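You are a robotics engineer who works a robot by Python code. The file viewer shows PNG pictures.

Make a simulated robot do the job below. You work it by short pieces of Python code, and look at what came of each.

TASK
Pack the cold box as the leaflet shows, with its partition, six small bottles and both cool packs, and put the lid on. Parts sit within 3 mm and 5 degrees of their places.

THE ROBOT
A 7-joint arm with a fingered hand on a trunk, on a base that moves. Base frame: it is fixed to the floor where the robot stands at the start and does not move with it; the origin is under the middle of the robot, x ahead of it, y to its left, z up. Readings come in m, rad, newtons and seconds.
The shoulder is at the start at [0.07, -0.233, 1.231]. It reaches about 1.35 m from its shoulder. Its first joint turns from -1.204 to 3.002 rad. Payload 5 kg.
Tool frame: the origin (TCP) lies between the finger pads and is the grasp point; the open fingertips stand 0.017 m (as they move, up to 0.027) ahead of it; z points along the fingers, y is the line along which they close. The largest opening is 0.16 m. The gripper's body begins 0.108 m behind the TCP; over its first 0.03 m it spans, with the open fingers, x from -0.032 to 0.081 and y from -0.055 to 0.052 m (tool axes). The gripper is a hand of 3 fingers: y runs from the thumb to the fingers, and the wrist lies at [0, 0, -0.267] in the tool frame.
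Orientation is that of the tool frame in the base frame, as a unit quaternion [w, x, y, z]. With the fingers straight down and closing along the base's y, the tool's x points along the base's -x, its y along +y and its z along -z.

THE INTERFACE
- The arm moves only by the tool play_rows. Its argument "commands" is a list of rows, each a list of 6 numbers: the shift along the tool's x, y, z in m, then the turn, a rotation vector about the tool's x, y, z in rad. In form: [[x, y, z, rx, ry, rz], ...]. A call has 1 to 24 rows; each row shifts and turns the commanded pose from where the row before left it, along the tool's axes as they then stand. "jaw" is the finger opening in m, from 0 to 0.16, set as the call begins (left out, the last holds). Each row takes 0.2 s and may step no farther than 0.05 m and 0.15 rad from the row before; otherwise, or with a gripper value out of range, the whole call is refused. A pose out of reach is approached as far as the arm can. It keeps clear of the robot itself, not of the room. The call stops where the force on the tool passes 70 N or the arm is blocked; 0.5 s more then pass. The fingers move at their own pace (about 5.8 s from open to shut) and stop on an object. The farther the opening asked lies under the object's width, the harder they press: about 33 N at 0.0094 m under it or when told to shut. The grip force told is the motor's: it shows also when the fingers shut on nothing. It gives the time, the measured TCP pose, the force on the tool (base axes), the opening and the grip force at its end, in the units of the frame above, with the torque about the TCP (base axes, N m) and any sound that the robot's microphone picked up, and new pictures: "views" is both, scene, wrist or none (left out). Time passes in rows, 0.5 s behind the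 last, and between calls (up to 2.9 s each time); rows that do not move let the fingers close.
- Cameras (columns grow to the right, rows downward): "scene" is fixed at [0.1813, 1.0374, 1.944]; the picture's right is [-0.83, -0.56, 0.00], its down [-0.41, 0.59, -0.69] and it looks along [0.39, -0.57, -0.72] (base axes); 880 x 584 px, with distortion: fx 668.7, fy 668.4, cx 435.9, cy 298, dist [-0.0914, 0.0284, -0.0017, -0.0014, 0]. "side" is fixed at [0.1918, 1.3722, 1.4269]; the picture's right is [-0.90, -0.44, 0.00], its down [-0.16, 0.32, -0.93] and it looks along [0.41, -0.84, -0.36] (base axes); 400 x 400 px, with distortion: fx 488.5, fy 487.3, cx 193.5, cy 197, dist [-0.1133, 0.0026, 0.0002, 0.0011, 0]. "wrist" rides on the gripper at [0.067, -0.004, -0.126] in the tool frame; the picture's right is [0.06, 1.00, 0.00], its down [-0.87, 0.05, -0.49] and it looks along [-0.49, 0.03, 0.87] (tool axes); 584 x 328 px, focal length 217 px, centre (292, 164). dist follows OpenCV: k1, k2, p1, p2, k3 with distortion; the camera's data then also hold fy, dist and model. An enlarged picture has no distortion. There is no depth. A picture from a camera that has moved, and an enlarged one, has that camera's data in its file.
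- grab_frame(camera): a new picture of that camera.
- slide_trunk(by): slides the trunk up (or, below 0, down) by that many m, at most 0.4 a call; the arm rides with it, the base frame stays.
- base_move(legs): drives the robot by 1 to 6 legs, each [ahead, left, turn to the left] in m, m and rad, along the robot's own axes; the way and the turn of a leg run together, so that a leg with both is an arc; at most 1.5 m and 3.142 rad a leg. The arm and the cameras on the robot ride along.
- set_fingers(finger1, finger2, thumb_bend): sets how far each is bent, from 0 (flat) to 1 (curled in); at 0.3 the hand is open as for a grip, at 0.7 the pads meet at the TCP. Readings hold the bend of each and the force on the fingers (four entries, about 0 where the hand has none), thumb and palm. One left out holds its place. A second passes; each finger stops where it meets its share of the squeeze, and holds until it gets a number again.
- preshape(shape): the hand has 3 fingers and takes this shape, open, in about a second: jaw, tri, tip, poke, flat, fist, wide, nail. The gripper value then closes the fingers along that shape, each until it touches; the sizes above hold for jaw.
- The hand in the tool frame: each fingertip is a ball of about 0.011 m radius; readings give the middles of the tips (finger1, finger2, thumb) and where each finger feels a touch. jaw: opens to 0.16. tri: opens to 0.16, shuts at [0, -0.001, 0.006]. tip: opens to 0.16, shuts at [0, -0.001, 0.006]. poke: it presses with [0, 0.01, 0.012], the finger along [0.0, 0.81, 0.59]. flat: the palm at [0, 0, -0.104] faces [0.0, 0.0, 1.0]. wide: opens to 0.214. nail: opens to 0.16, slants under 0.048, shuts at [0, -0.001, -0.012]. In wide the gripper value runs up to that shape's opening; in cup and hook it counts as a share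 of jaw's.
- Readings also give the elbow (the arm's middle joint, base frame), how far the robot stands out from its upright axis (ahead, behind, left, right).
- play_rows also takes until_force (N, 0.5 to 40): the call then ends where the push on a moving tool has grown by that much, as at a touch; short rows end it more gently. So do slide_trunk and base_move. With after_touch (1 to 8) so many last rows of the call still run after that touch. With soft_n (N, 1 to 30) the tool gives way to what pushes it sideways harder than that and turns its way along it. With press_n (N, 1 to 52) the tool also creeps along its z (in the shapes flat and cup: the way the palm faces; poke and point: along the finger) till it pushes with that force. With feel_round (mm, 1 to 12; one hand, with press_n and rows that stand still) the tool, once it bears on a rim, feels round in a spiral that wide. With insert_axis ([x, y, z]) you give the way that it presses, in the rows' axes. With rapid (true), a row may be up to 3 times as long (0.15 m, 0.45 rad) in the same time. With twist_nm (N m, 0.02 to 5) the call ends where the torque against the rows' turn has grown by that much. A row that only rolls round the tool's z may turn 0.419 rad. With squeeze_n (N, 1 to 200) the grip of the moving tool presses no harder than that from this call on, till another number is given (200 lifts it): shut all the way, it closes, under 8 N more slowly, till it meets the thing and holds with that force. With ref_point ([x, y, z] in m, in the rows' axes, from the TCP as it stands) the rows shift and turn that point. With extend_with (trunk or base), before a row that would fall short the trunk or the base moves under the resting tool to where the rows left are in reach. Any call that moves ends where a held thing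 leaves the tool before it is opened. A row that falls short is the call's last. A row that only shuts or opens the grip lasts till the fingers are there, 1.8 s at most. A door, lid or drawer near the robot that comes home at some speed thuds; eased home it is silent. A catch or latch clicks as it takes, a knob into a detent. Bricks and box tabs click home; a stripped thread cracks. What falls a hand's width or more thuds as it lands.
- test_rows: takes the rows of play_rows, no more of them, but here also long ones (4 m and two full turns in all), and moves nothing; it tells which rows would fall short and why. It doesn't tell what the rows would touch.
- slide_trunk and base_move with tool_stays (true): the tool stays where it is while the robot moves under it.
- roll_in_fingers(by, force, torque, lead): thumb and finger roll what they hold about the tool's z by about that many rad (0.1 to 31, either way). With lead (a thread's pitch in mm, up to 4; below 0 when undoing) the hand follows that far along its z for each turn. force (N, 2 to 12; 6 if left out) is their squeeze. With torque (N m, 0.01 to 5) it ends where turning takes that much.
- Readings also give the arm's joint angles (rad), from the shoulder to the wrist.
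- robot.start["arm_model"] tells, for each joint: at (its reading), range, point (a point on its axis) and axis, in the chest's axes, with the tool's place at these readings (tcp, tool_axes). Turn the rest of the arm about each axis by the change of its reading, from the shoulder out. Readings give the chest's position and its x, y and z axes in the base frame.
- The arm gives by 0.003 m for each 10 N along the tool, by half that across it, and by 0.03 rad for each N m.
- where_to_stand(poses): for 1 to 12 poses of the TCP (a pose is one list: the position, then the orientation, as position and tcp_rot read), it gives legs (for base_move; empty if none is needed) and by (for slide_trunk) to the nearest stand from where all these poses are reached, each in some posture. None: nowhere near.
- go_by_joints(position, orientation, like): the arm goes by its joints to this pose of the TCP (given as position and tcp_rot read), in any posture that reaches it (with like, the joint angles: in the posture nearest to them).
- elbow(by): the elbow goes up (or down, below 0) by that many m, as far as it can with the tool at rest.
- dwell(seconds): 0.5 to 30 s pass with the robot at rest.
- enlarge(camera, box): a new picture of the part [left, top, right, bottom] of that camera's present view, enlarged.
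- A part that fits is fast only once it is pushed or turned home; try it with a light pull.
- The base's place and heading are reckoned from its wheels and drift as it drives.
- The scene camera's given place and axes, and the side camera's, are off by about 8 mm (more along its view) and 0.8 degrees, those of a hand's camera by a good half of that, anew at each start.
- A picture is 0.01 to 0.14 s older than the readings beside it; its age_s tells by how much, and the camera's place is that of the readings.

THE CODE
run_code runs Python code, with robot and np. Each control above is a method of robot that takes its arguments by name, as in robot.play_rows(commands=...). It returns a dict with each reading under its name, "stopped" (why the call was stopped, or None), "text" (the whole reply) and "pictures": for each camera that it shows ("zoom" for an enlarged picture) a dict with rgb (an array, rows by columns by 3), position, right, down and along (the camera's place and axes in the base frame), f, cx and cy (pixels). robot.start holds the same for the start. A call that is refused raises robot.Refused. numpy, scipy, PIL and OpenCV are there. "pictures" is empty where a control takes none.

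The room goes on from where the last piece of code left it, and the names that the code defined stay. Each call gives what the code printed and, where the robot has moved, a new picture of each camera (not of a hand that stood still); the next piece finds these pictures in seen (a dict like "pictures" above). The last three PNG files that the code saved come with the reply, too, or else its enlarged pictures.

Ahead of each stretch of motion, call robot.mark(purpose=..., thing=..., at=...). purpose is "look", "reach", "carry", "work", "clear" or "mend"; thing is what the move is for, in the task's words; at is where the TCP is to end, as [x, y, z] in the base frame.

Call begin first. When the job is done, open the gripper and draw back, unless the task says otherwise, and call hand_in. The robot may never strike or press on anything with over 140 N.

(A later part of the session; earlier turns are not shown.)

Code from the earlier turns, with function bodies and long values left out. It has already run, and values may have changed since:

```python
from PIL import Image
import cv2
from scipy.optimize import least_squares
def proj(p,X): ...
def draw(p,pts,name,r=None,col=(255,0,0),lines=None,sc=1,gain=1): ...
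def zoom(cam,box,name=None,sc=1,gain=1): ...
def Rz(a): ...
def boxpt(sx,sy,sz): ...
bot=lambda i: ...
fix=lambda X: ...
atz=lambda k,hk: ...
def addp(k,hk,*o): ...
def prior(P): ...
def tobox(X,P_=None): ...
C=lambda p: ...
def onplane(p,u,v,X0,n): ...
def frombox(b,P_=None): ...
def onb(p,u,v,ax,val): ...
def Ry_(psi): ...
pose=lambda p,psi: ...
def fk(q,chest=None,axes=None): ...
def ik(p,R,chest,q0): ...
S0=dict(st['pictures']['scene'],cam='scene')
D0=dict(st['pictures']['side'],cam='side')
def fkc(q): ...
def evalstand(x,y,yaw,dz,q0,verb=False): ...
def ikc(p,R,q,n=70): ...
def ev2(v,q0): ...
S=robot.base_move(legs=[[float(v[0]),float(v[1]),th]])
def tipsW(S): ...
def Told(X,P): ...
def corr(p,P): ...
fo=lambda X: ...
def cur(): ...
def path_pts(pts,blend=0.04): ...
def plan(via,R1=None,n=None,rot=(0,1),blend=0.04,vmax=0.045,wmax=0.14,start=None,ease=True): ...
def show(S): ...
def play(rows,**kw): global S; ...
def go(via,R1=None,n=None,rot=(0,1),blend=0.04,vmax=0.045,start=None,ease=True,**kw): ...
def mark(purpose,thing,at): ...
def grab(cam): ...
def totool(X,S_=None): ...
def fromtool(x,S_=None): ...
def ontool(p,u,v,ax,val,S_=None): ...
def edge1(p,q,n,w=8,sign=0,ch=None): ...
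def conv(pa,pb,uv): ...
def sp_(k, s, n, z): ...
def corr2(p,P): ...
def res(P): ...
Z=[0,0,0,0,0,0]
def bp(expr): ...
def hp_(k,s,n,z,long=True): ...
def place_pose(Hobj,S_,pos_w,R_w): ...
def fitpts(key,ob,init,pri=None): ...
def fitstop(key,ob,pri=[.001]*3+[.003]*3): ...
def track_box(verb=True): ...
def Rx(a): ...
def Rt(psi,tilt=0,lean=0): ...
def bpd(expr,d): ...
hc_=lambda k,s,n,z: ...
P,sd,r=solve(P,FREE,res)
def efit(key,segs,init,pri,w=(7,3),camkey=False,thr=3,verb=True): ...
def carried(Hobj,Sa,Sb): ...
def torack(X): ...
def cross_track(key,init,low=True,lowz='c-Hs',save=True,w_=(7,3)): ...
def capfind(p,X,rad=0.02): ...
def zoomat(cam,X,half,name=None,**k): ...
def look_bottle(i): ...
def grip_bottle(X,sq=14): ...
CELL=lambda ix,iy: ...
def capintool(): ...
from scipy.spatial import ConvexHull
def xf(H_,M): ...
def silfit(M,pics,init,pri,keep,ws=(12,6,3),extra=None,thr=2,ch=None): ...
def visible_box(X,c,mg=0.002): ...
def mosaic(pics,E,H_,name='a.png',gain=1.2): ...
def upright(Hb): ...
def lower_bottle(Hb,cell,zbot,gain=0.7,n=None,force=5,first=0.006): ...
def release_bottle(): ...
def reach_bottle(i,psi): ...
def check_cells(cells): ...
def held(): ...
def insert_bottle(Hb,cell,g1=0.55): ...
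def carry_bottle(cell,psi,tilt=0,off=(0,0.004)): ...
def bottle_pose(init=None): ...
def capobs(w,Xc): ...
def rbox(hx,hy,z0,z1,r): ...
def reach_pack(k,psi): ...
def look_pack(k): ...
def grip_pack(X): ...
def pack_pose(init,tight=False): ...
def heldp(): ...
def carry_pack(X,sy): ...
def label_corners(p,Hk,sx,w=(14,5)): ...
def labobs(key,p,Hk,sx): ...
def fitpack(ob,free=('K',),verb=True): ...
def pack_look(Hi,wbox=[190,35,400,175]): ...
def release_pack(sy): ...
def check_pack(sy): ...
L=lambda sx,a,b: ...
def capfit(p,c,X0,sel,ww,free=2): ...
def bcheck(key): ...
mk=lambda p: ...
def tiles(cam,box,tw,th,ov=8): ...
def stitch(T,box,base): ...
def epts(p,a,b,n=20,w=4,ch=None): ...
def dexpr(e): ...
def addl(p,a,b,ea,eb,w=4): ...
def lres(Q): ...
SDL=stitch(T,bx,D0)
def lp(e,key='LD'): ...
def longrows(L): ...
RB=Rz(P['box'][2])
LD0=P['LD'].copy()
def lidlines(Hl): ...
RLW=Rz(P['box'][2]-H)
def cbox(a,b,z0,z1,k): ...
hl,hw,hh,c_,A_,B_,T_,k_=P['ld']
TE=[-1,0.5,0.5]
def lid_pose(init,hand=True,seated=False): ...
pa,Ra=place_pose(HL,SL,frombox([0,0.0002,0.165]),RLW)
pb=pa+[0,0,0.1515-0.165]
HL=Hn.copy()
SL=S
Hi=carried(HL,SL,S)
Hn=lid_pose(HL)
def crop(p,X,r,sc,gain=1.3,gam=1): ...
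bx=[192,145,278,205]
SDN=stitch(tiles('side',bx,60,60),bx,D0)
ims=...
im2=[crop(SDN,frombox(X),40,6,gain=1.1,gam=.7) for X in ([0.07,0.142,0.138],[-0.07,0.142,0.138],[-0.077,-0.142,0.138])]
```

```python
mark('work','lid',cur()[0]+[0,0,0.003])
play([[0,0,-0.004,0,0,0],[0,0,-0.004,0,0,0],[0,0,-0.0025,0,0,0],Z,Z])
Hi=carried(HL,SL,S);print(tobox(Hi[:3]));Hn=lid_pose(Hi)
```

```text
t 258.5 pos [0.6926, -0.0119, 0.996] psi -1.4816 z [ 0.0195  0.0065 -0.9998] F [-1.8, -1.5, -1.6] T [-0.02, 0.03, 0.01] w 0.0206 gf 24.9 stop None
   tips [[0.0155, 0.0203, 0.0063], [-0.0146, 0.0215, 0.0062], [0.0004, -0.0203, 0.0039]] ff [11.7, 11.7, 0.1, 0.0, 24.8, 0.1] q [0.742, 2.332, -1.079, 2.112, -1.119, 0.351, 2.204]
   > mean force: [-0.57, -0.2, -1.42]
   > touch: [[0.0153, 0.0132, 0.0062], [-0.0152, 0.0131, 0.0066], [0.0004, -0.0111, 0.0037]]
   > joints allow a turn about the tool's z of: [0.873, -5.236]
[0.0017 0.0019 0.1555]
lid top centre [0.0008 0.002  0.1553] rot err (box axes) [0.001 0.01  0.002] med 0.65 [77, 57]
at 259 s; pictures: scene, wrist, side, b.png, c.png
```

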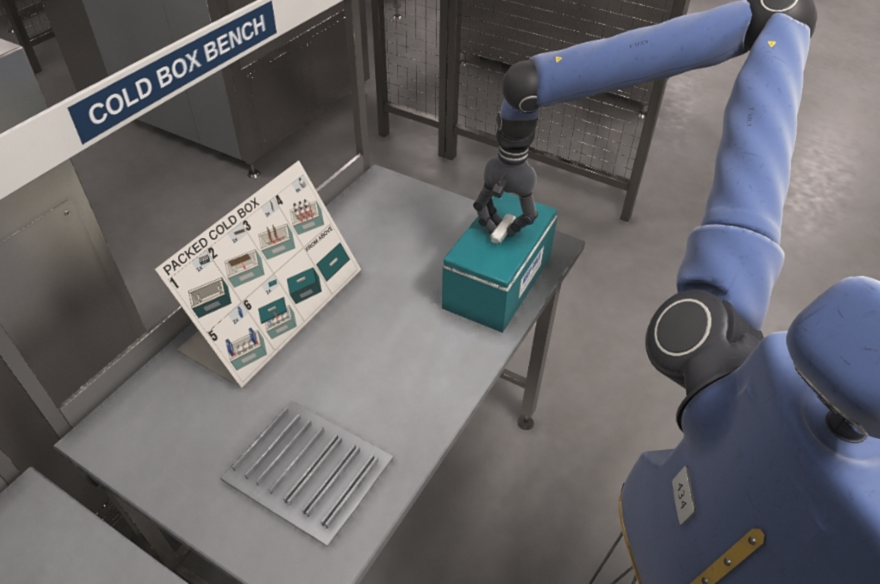

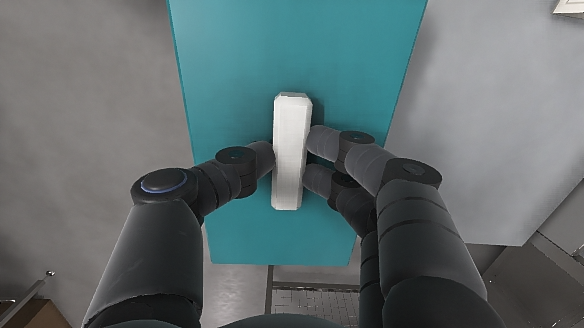

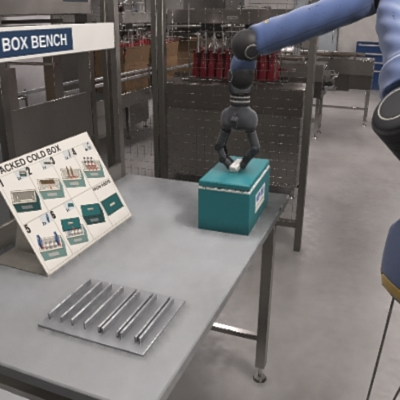

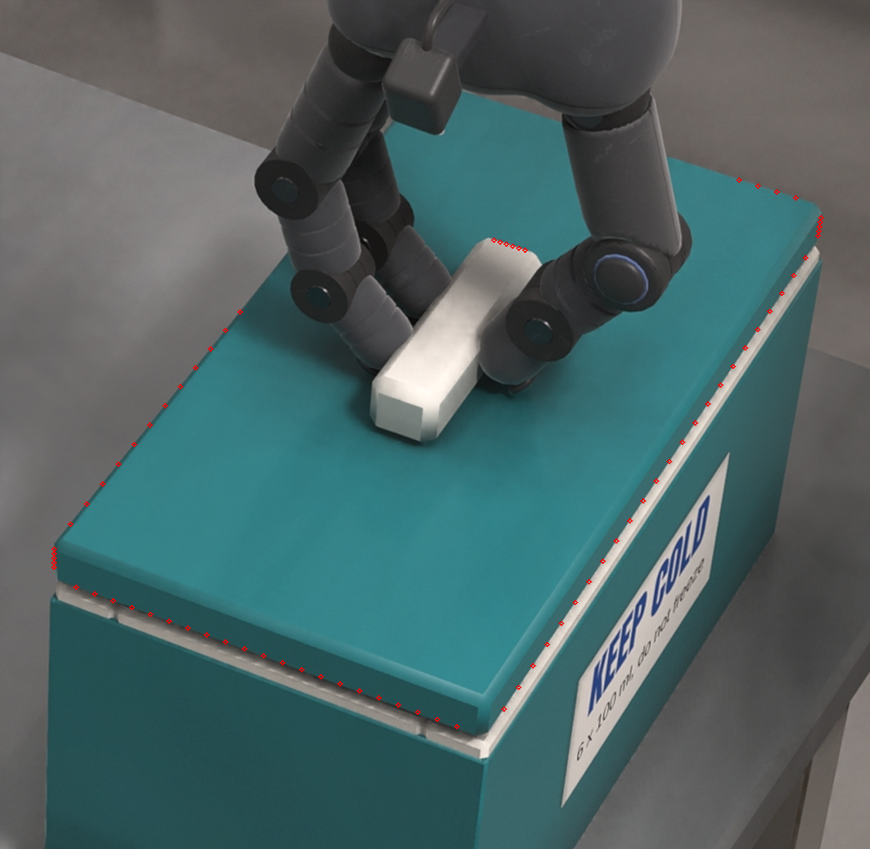

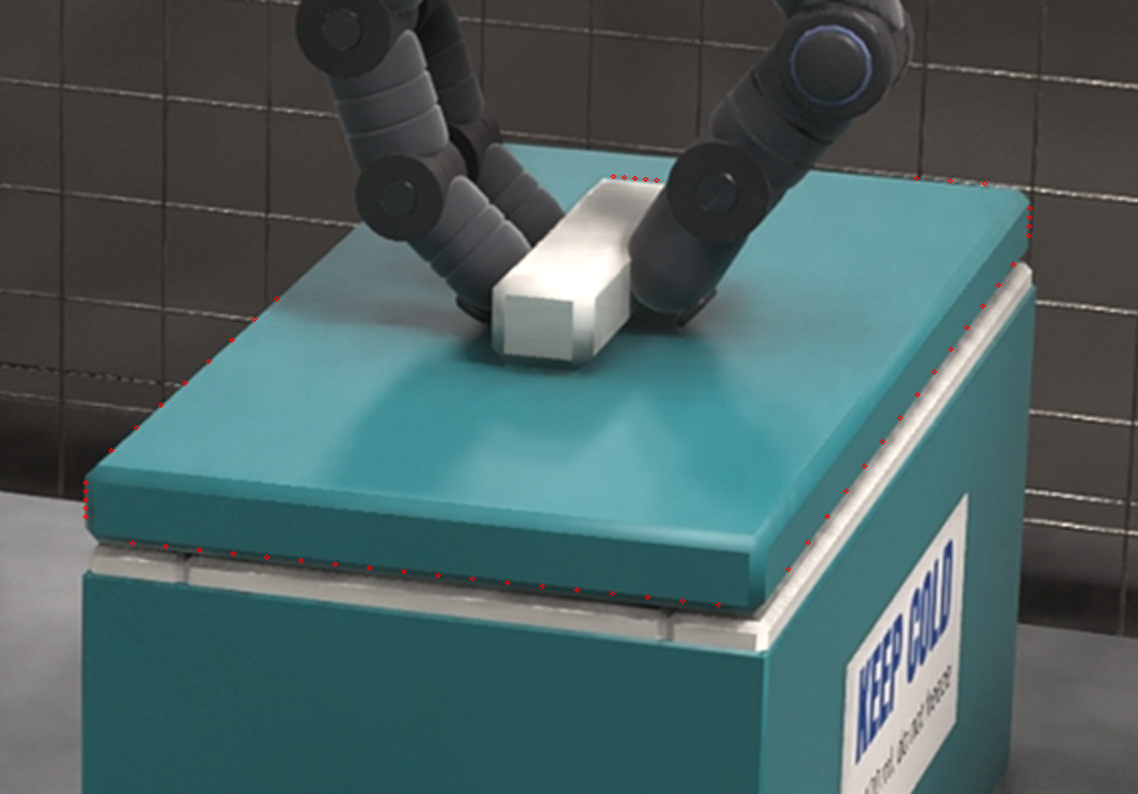

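```python
HL=Hn.copy();SL=S
t=cur()[0]+RB@[-0.0006,-0.0013,-0.0018]
mark('work','lid',t)
play(plan([t],None,n=1)+[Z]*9,press_n=44)
Hi=carried(HL,SL,S);print(tobox(Hi[:3]));Hn=lid_pose(HL)
```

```text
t 260.9 pos [0.6923, -0.0124, 0.9924] psi -1.4802 z [ 0.0224  0.0067 -0.9997] F [-6.1, 7.1, 39.8] T [0.03, 0.14, -0.05] w 0.0236 gf 25.0 stop None
   tips [[0.0141, 0.0212, 0.0052], [-0.0146, 0.0204, 0.0056], [-0.0002, -0.0184, 0.0026]] ff [15.4, 15.4, 0.0, 0.0, 41.0, 0.0] q [0.744, 2.321, -1.094, 2.101, -1.11, 0.344, 2.196]
   > mean force: [-3.93, 5.43, 37.83]
   > touch: [[0.0152, 0.0128, 0.0046], [-0.0152, 0.0129, 0.0051], [0.0003, -0.0131, 0.0061]]
   > joints allow a turn about the tool's z of: [0.873, -5.411]
[0.0005 0.0016 0.1517]
lid top centre [0.0008 0.0017 0.1541] rot err (box axes) [0.0013 0.0052 0.0019] med 0.57 [78, 57]
at 261 s; pictures: scene, wrist, side, b.png, c.png
```

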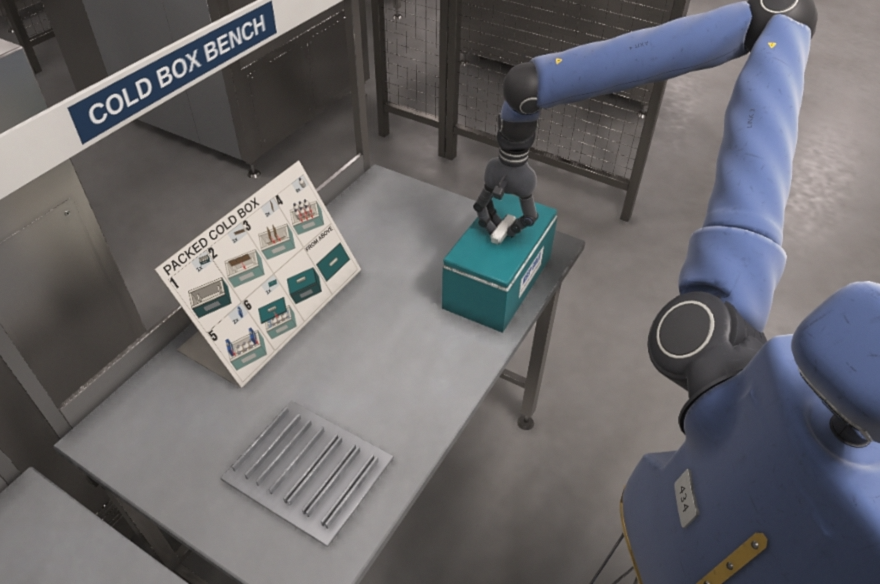

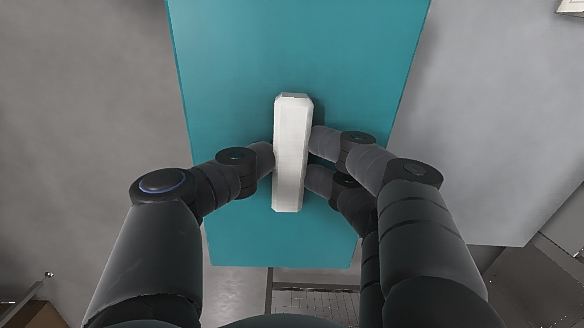

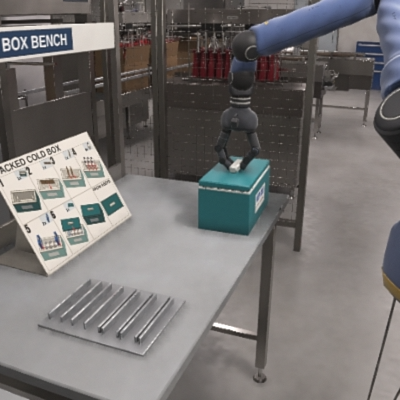

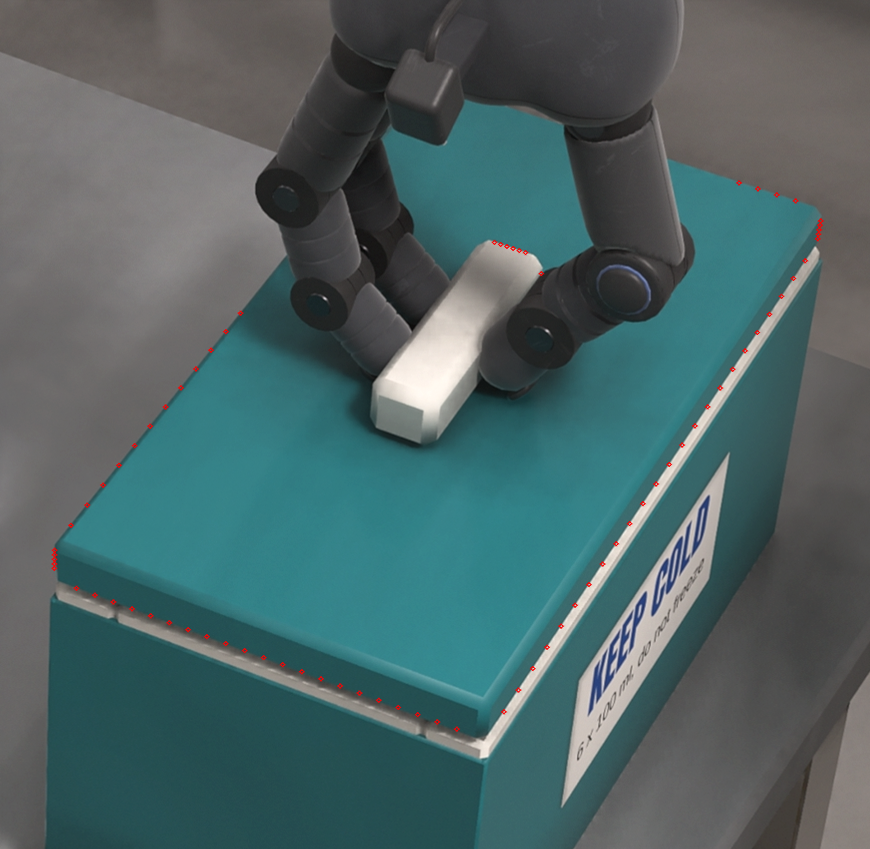

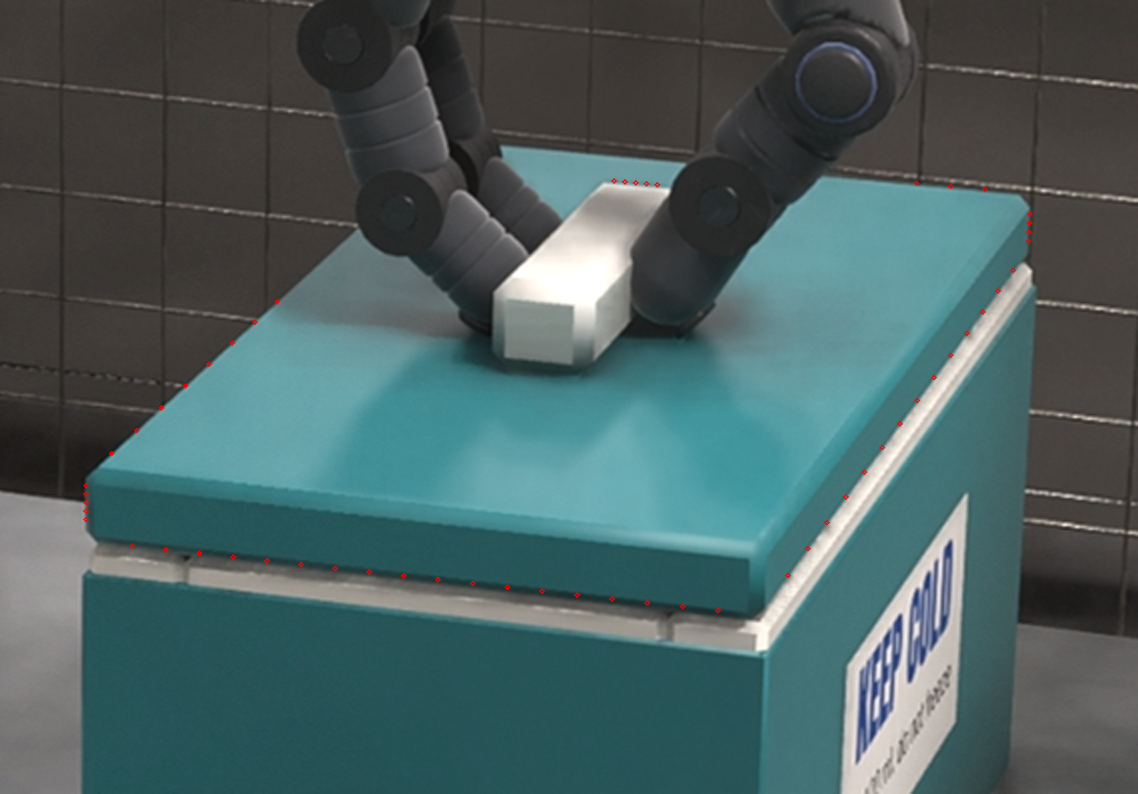

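```python
mark('clear','lid',cur()[0]+[0,0,0.12])
play([[0,0,-0.004,0,0,0],[0,0,-0.004,0,0,0],[0,0,-0.003,0,0,0]])
def lid_rel(hand=True):
    # joint edge fit of the lid (level, on the rim) and the box sleeve in the same two pictures
    bx=[435,178,565,335];z=stitch(tiles('scene',bx,130,86),bx,S0)
    bx=[192,145,278,240];s=stitch(tiles('side',bx,60,60),bx,D0)
    pics=[z,s];cs=[C(p) for p in pics]
    x0=np.array([0,0,0,0,.077,.142,.1278, 0,0,0,.018,.1418,.0764]);pr=np.array([.002,.002,.005,.001,.0005,.0005,.0007,.004,.004,.02,.002,.0005,.0005]);x=x0.copy()
    def mod(x):
        Bx=cbox(x[4],x[5],0,x[6],.0005);Ld=cbox(x[12],x[11],.1349,.1349+x[10],.003)@Rz(x[9]).T+[x[7],x[8],0]
        return [(M@Rz(x[2]).T+[x[0],x[1],x[3]])@RB.T+frombox([0,0,0]) for M in (Bx,Ld)]
    for ww in (8,4):
        E=[]
        for p,c in zip(pics,cs):
            for j,M in enumerate(mod(x)):
                L=[];q=proj(c,M);hv=ConvexHull(q).vertices;hv=np.r_[hv,hv[0]]
                for a,b in zip(hv[:-1],hv[1:]):
                    d=q[b]-q[a];ln=np.linalg.norm(d);d/=ln;n=np.array([d[1],-d[0]])
                    if ln<14: continue
                    for u in np.linspace(0,1,int(np.sqrt(ln))+2)[1:-1]:
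                        X=M[a]*(1-u)+M[b]*u;m=tobox(X)
                        if j==0 and m[2]>0.125: continue
                        if hand and j==1 and m[2]>0.148 and m[1]<0 and m[0]>-0.045: continue
                        e,mag=edge1(p,proj(c,X)[0],n,ww,-1,TE)
                        if e is not None and mag>3: L.append(np.r_[a,b,u,e,n])
                E.append((c,j,np.array(L)))
        def rf(x):
            Ms=mod(x);return np.r_[np.concatenate([((proj(c,Ms[j][L[:,0].astype(int)]*(1-L[:,2:3])+Ms[j][L[:,1].astype(int)]*L[:,2:3])-L[:,3:5])*L[:,5:]).sum(1)/0.7 for c,j,L in E]),(x-x0)/pr]
        r=least_squares(rf,x,x_scale=.01,loss='cauchy');x=r.x
    print('box',x[:7],'\nlid dx,dy,yaw,T,A,B',x[7:],'med',np.median(abs(r.fun)).round(2));draw(z,None,'b.png',gain=1.3);draw(s,None,'c.png',sc=2,gain=1.3)
lid_rel()
```

```text
t 261.7 pos [0.6925, -0.0138, 0.9926] psi -1.4788 z [ 0.021   0.0052 -0.9998] F [-4.4, 5.5, 16.3] T [0.0, 0.02, 0.0] w 0.0228 gf 25.1 stop None
   tips [[0.0141, 0.0212, 0.0052], [-0.0146, 0.0204, 0.0056], [0.0002, -0.019, 0.0042]] ff [12.9, 12.9, 0.0, 0.1, 29.5, 0.0] q [0.744, 2.327, -1.091, 2.105, -1.112, 0.346, 2.197]
   > touch: [[0.0149, 0.013, 0.0047], [-0.0159, 0.013, 0.0054], [0.0004, -0.0118, 0.0038]]
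   > joints allow a turn about the tool's z of: [0.873, -5.236]
box [-0.      0.0003  0.0009  0.0003  0.0771  0.1428  0.1278] 
lid dx,dy,yaw,T,A,B [ 0.0012 -0.0003  0.0002  0.0182  0.1422  0.0762] med 0.29
at 262 s; pictures: scene, wrist, side, b.png, c.png
```

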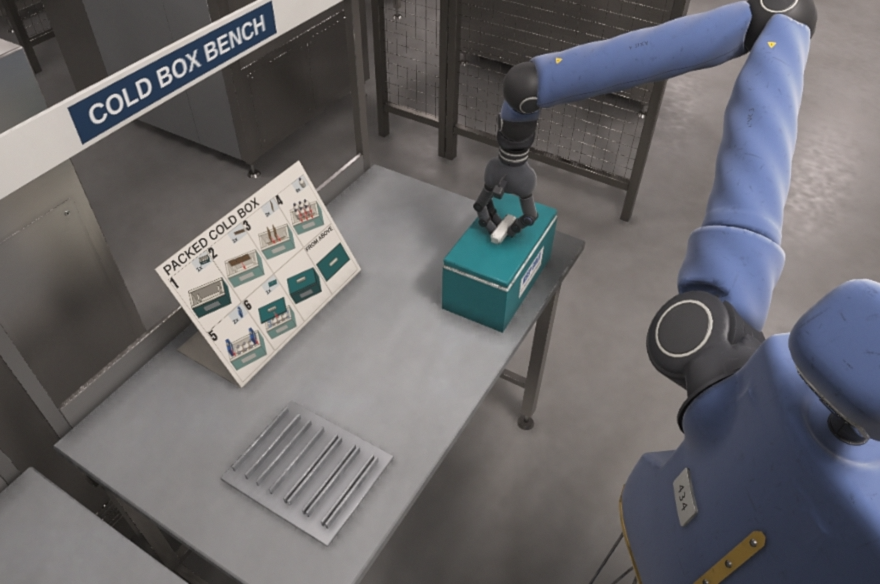

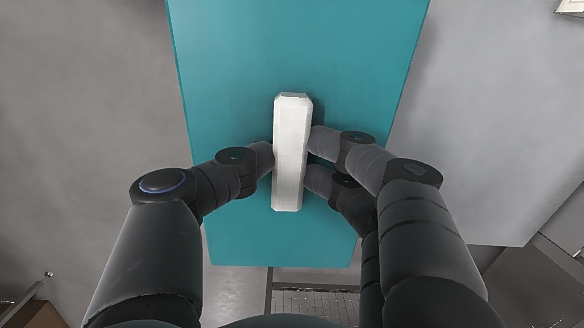

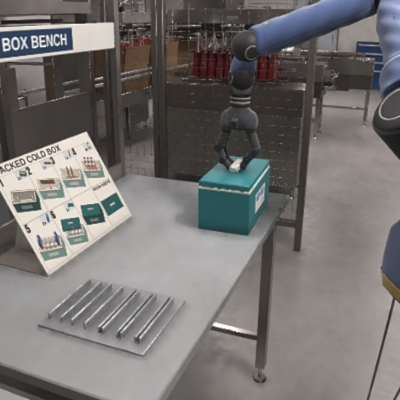

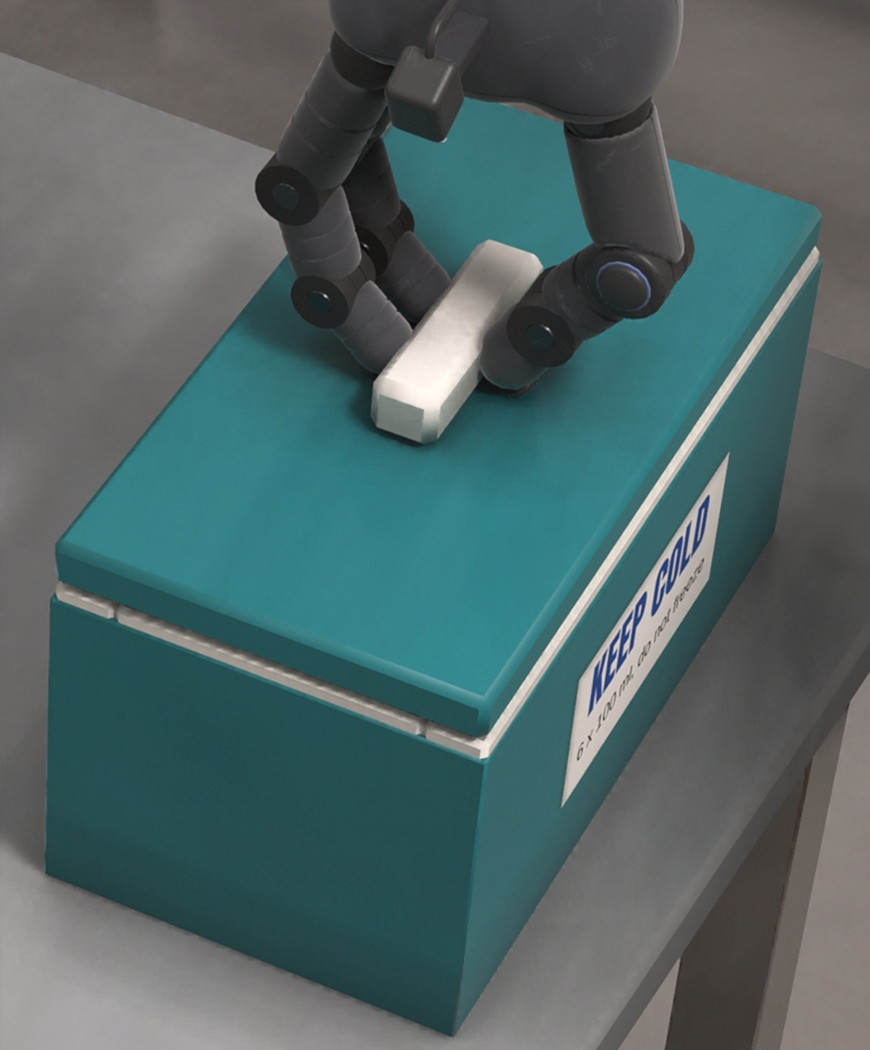

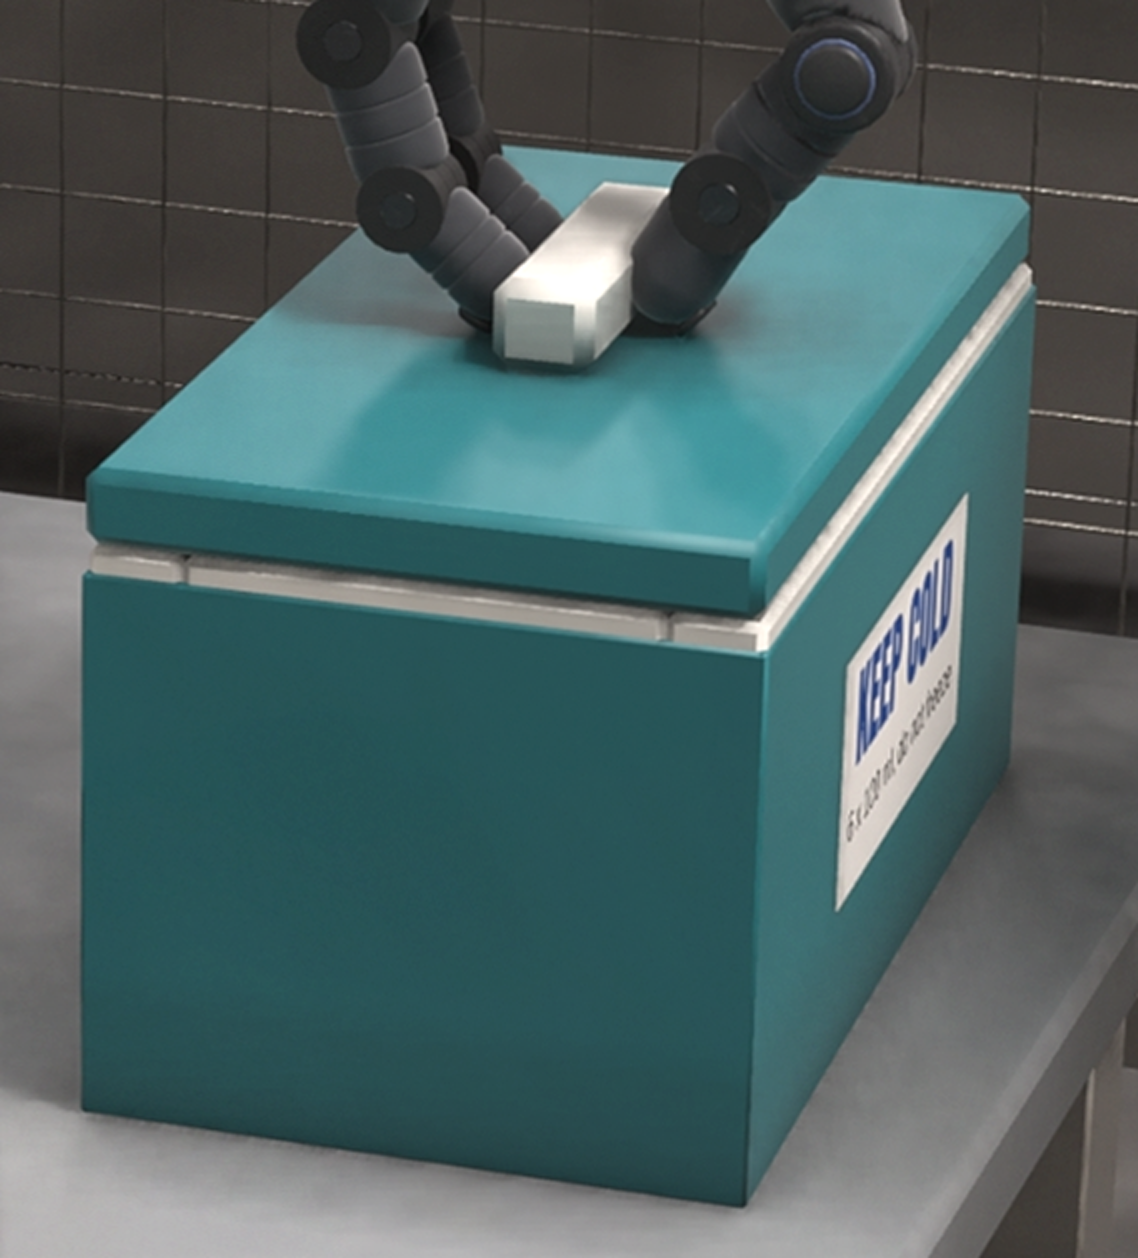

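```python
p0,R=cur();p1=p0+[-0.0011,0.0007,0.003];p2=p0+[-0.05,0.02,0.15]
mark('clear','lid',p2)
play(plan([p1],None,n=1)+[Z,Z,Z]+plan([p1+[0,0,0.07],p2],R,start=(p1,R),blend=0.03),jaw=0.07)
lid_rel(False)
```

```text
t 264.1 pos [0.6435, 0.007, 1.1372] psi -1.4817 z [ 0.0182  0.0051 -0.9998] F [0.2, 1.0, 0.4] T [0.01, -0.01, 0.0] w 0.0706 gf 0.0 stop None
   tips [[0.0148, 0.0445, 0.005], [-0.0151, 0.0454, 0.0056], [0.0004, -0.0481, 0.0047]] ff [0.0, 0.0, 0.0, 0.1, 0.0, 0.0] q [0.731, 2.515, -0.86, 2.159, -1.243, 0.578, 2.187]
   > joints allow a turn about the tool's z of: [0.698, -5.061]
box [-0.0001  0.0003  0.0009  0.0004  0.0771  0.1428  0.1278] 
lid dx,dy,yaw,T,A,B [ 0.0011 -0.0002  0.0003  0.0182  0.1421  0.0762] med 0.17
at 264 s; pictures: scene, wrist, side, b.png, c.png
```

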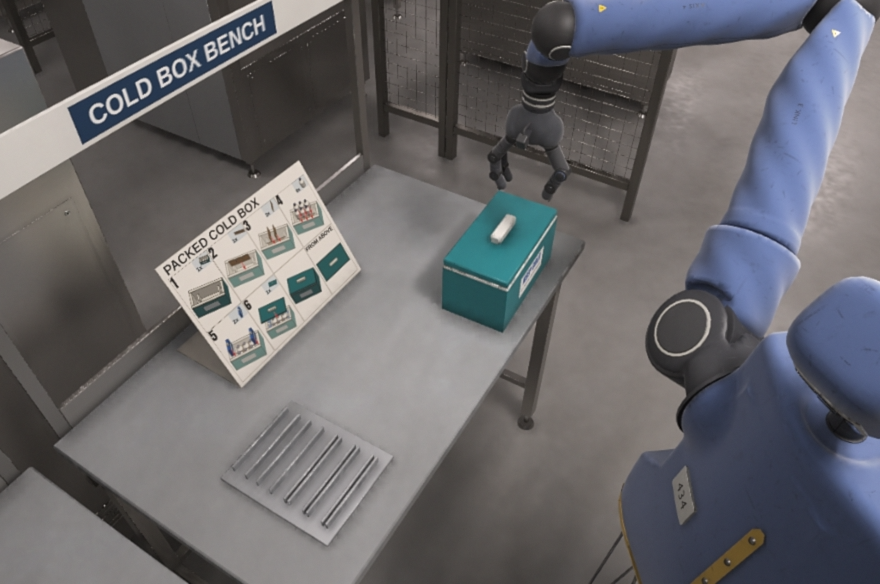

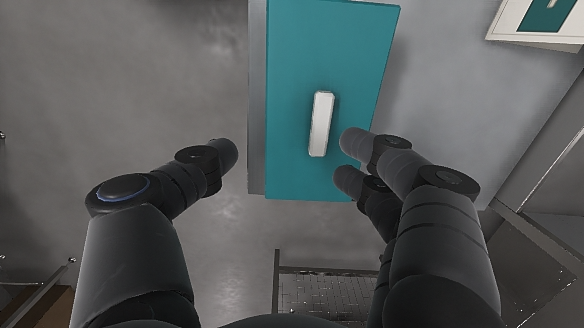

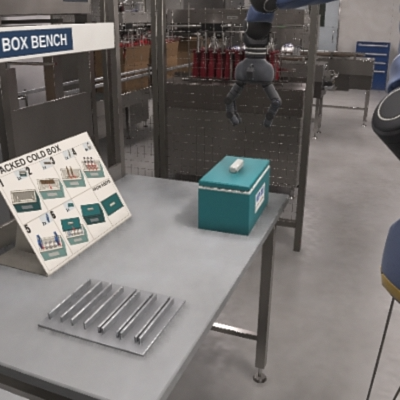

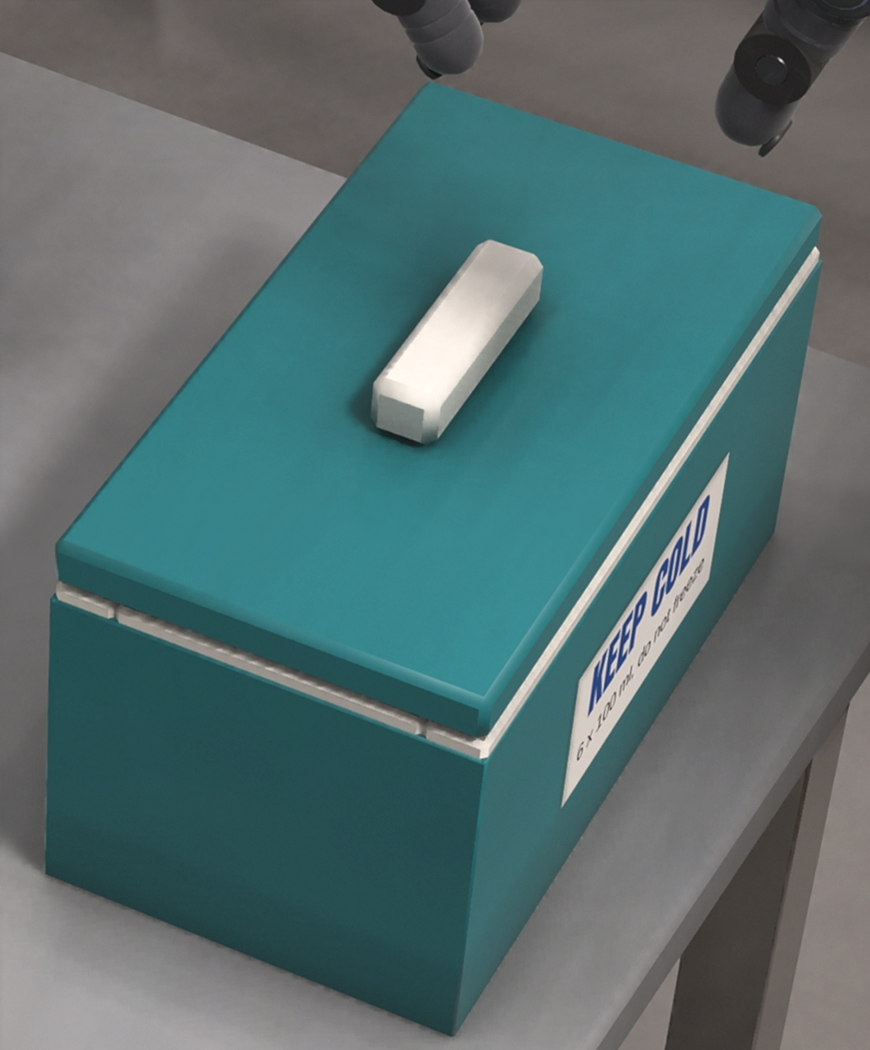

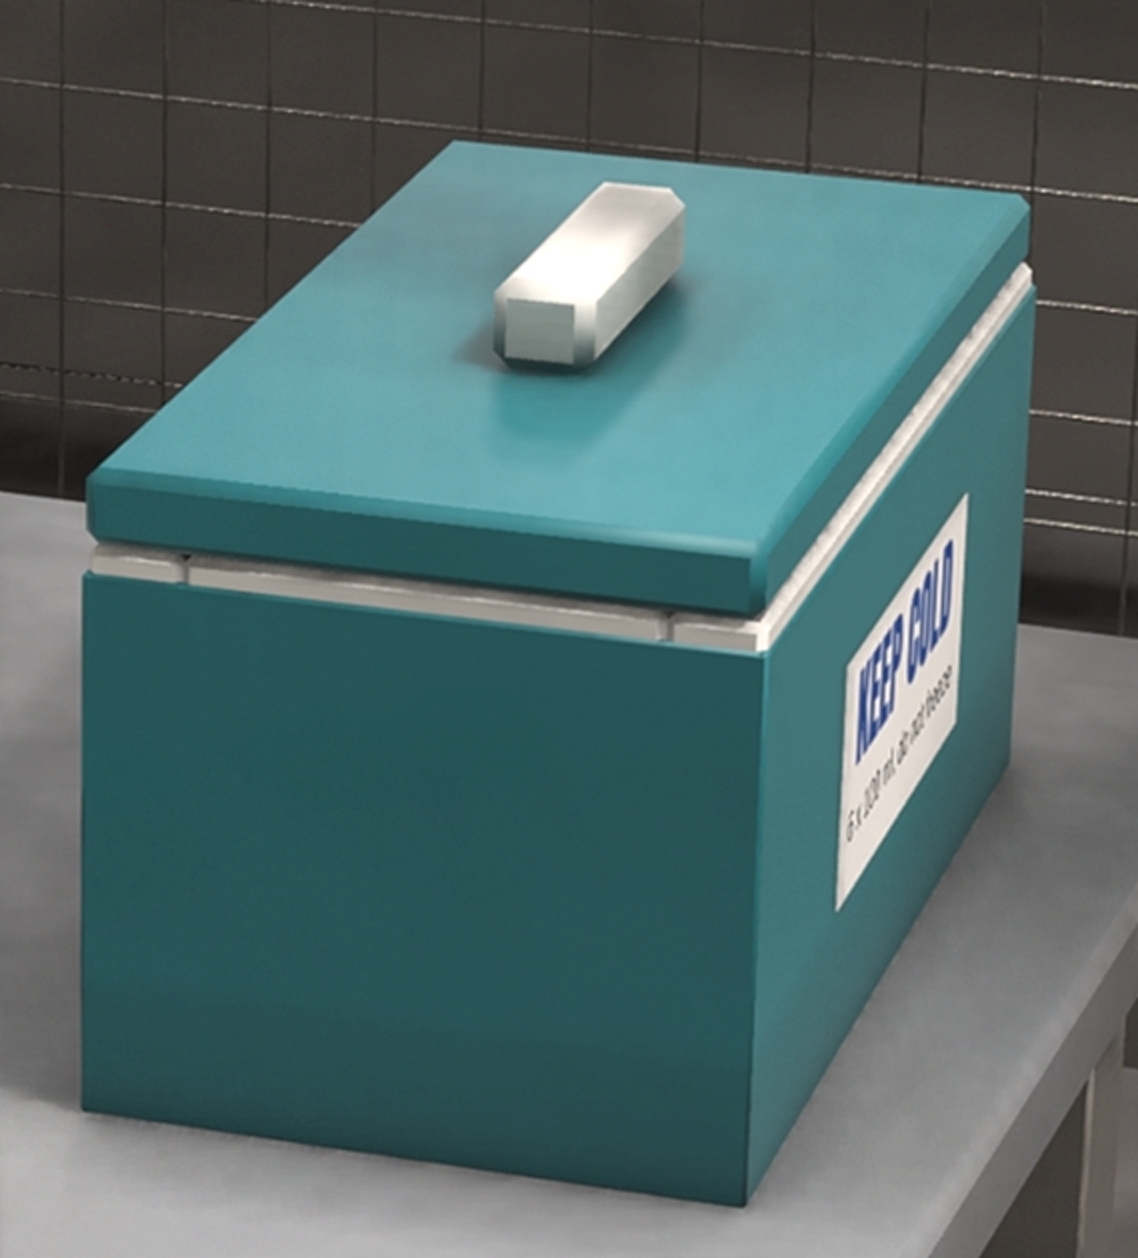

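Request:
hand_in()

```text
Handed in.
```

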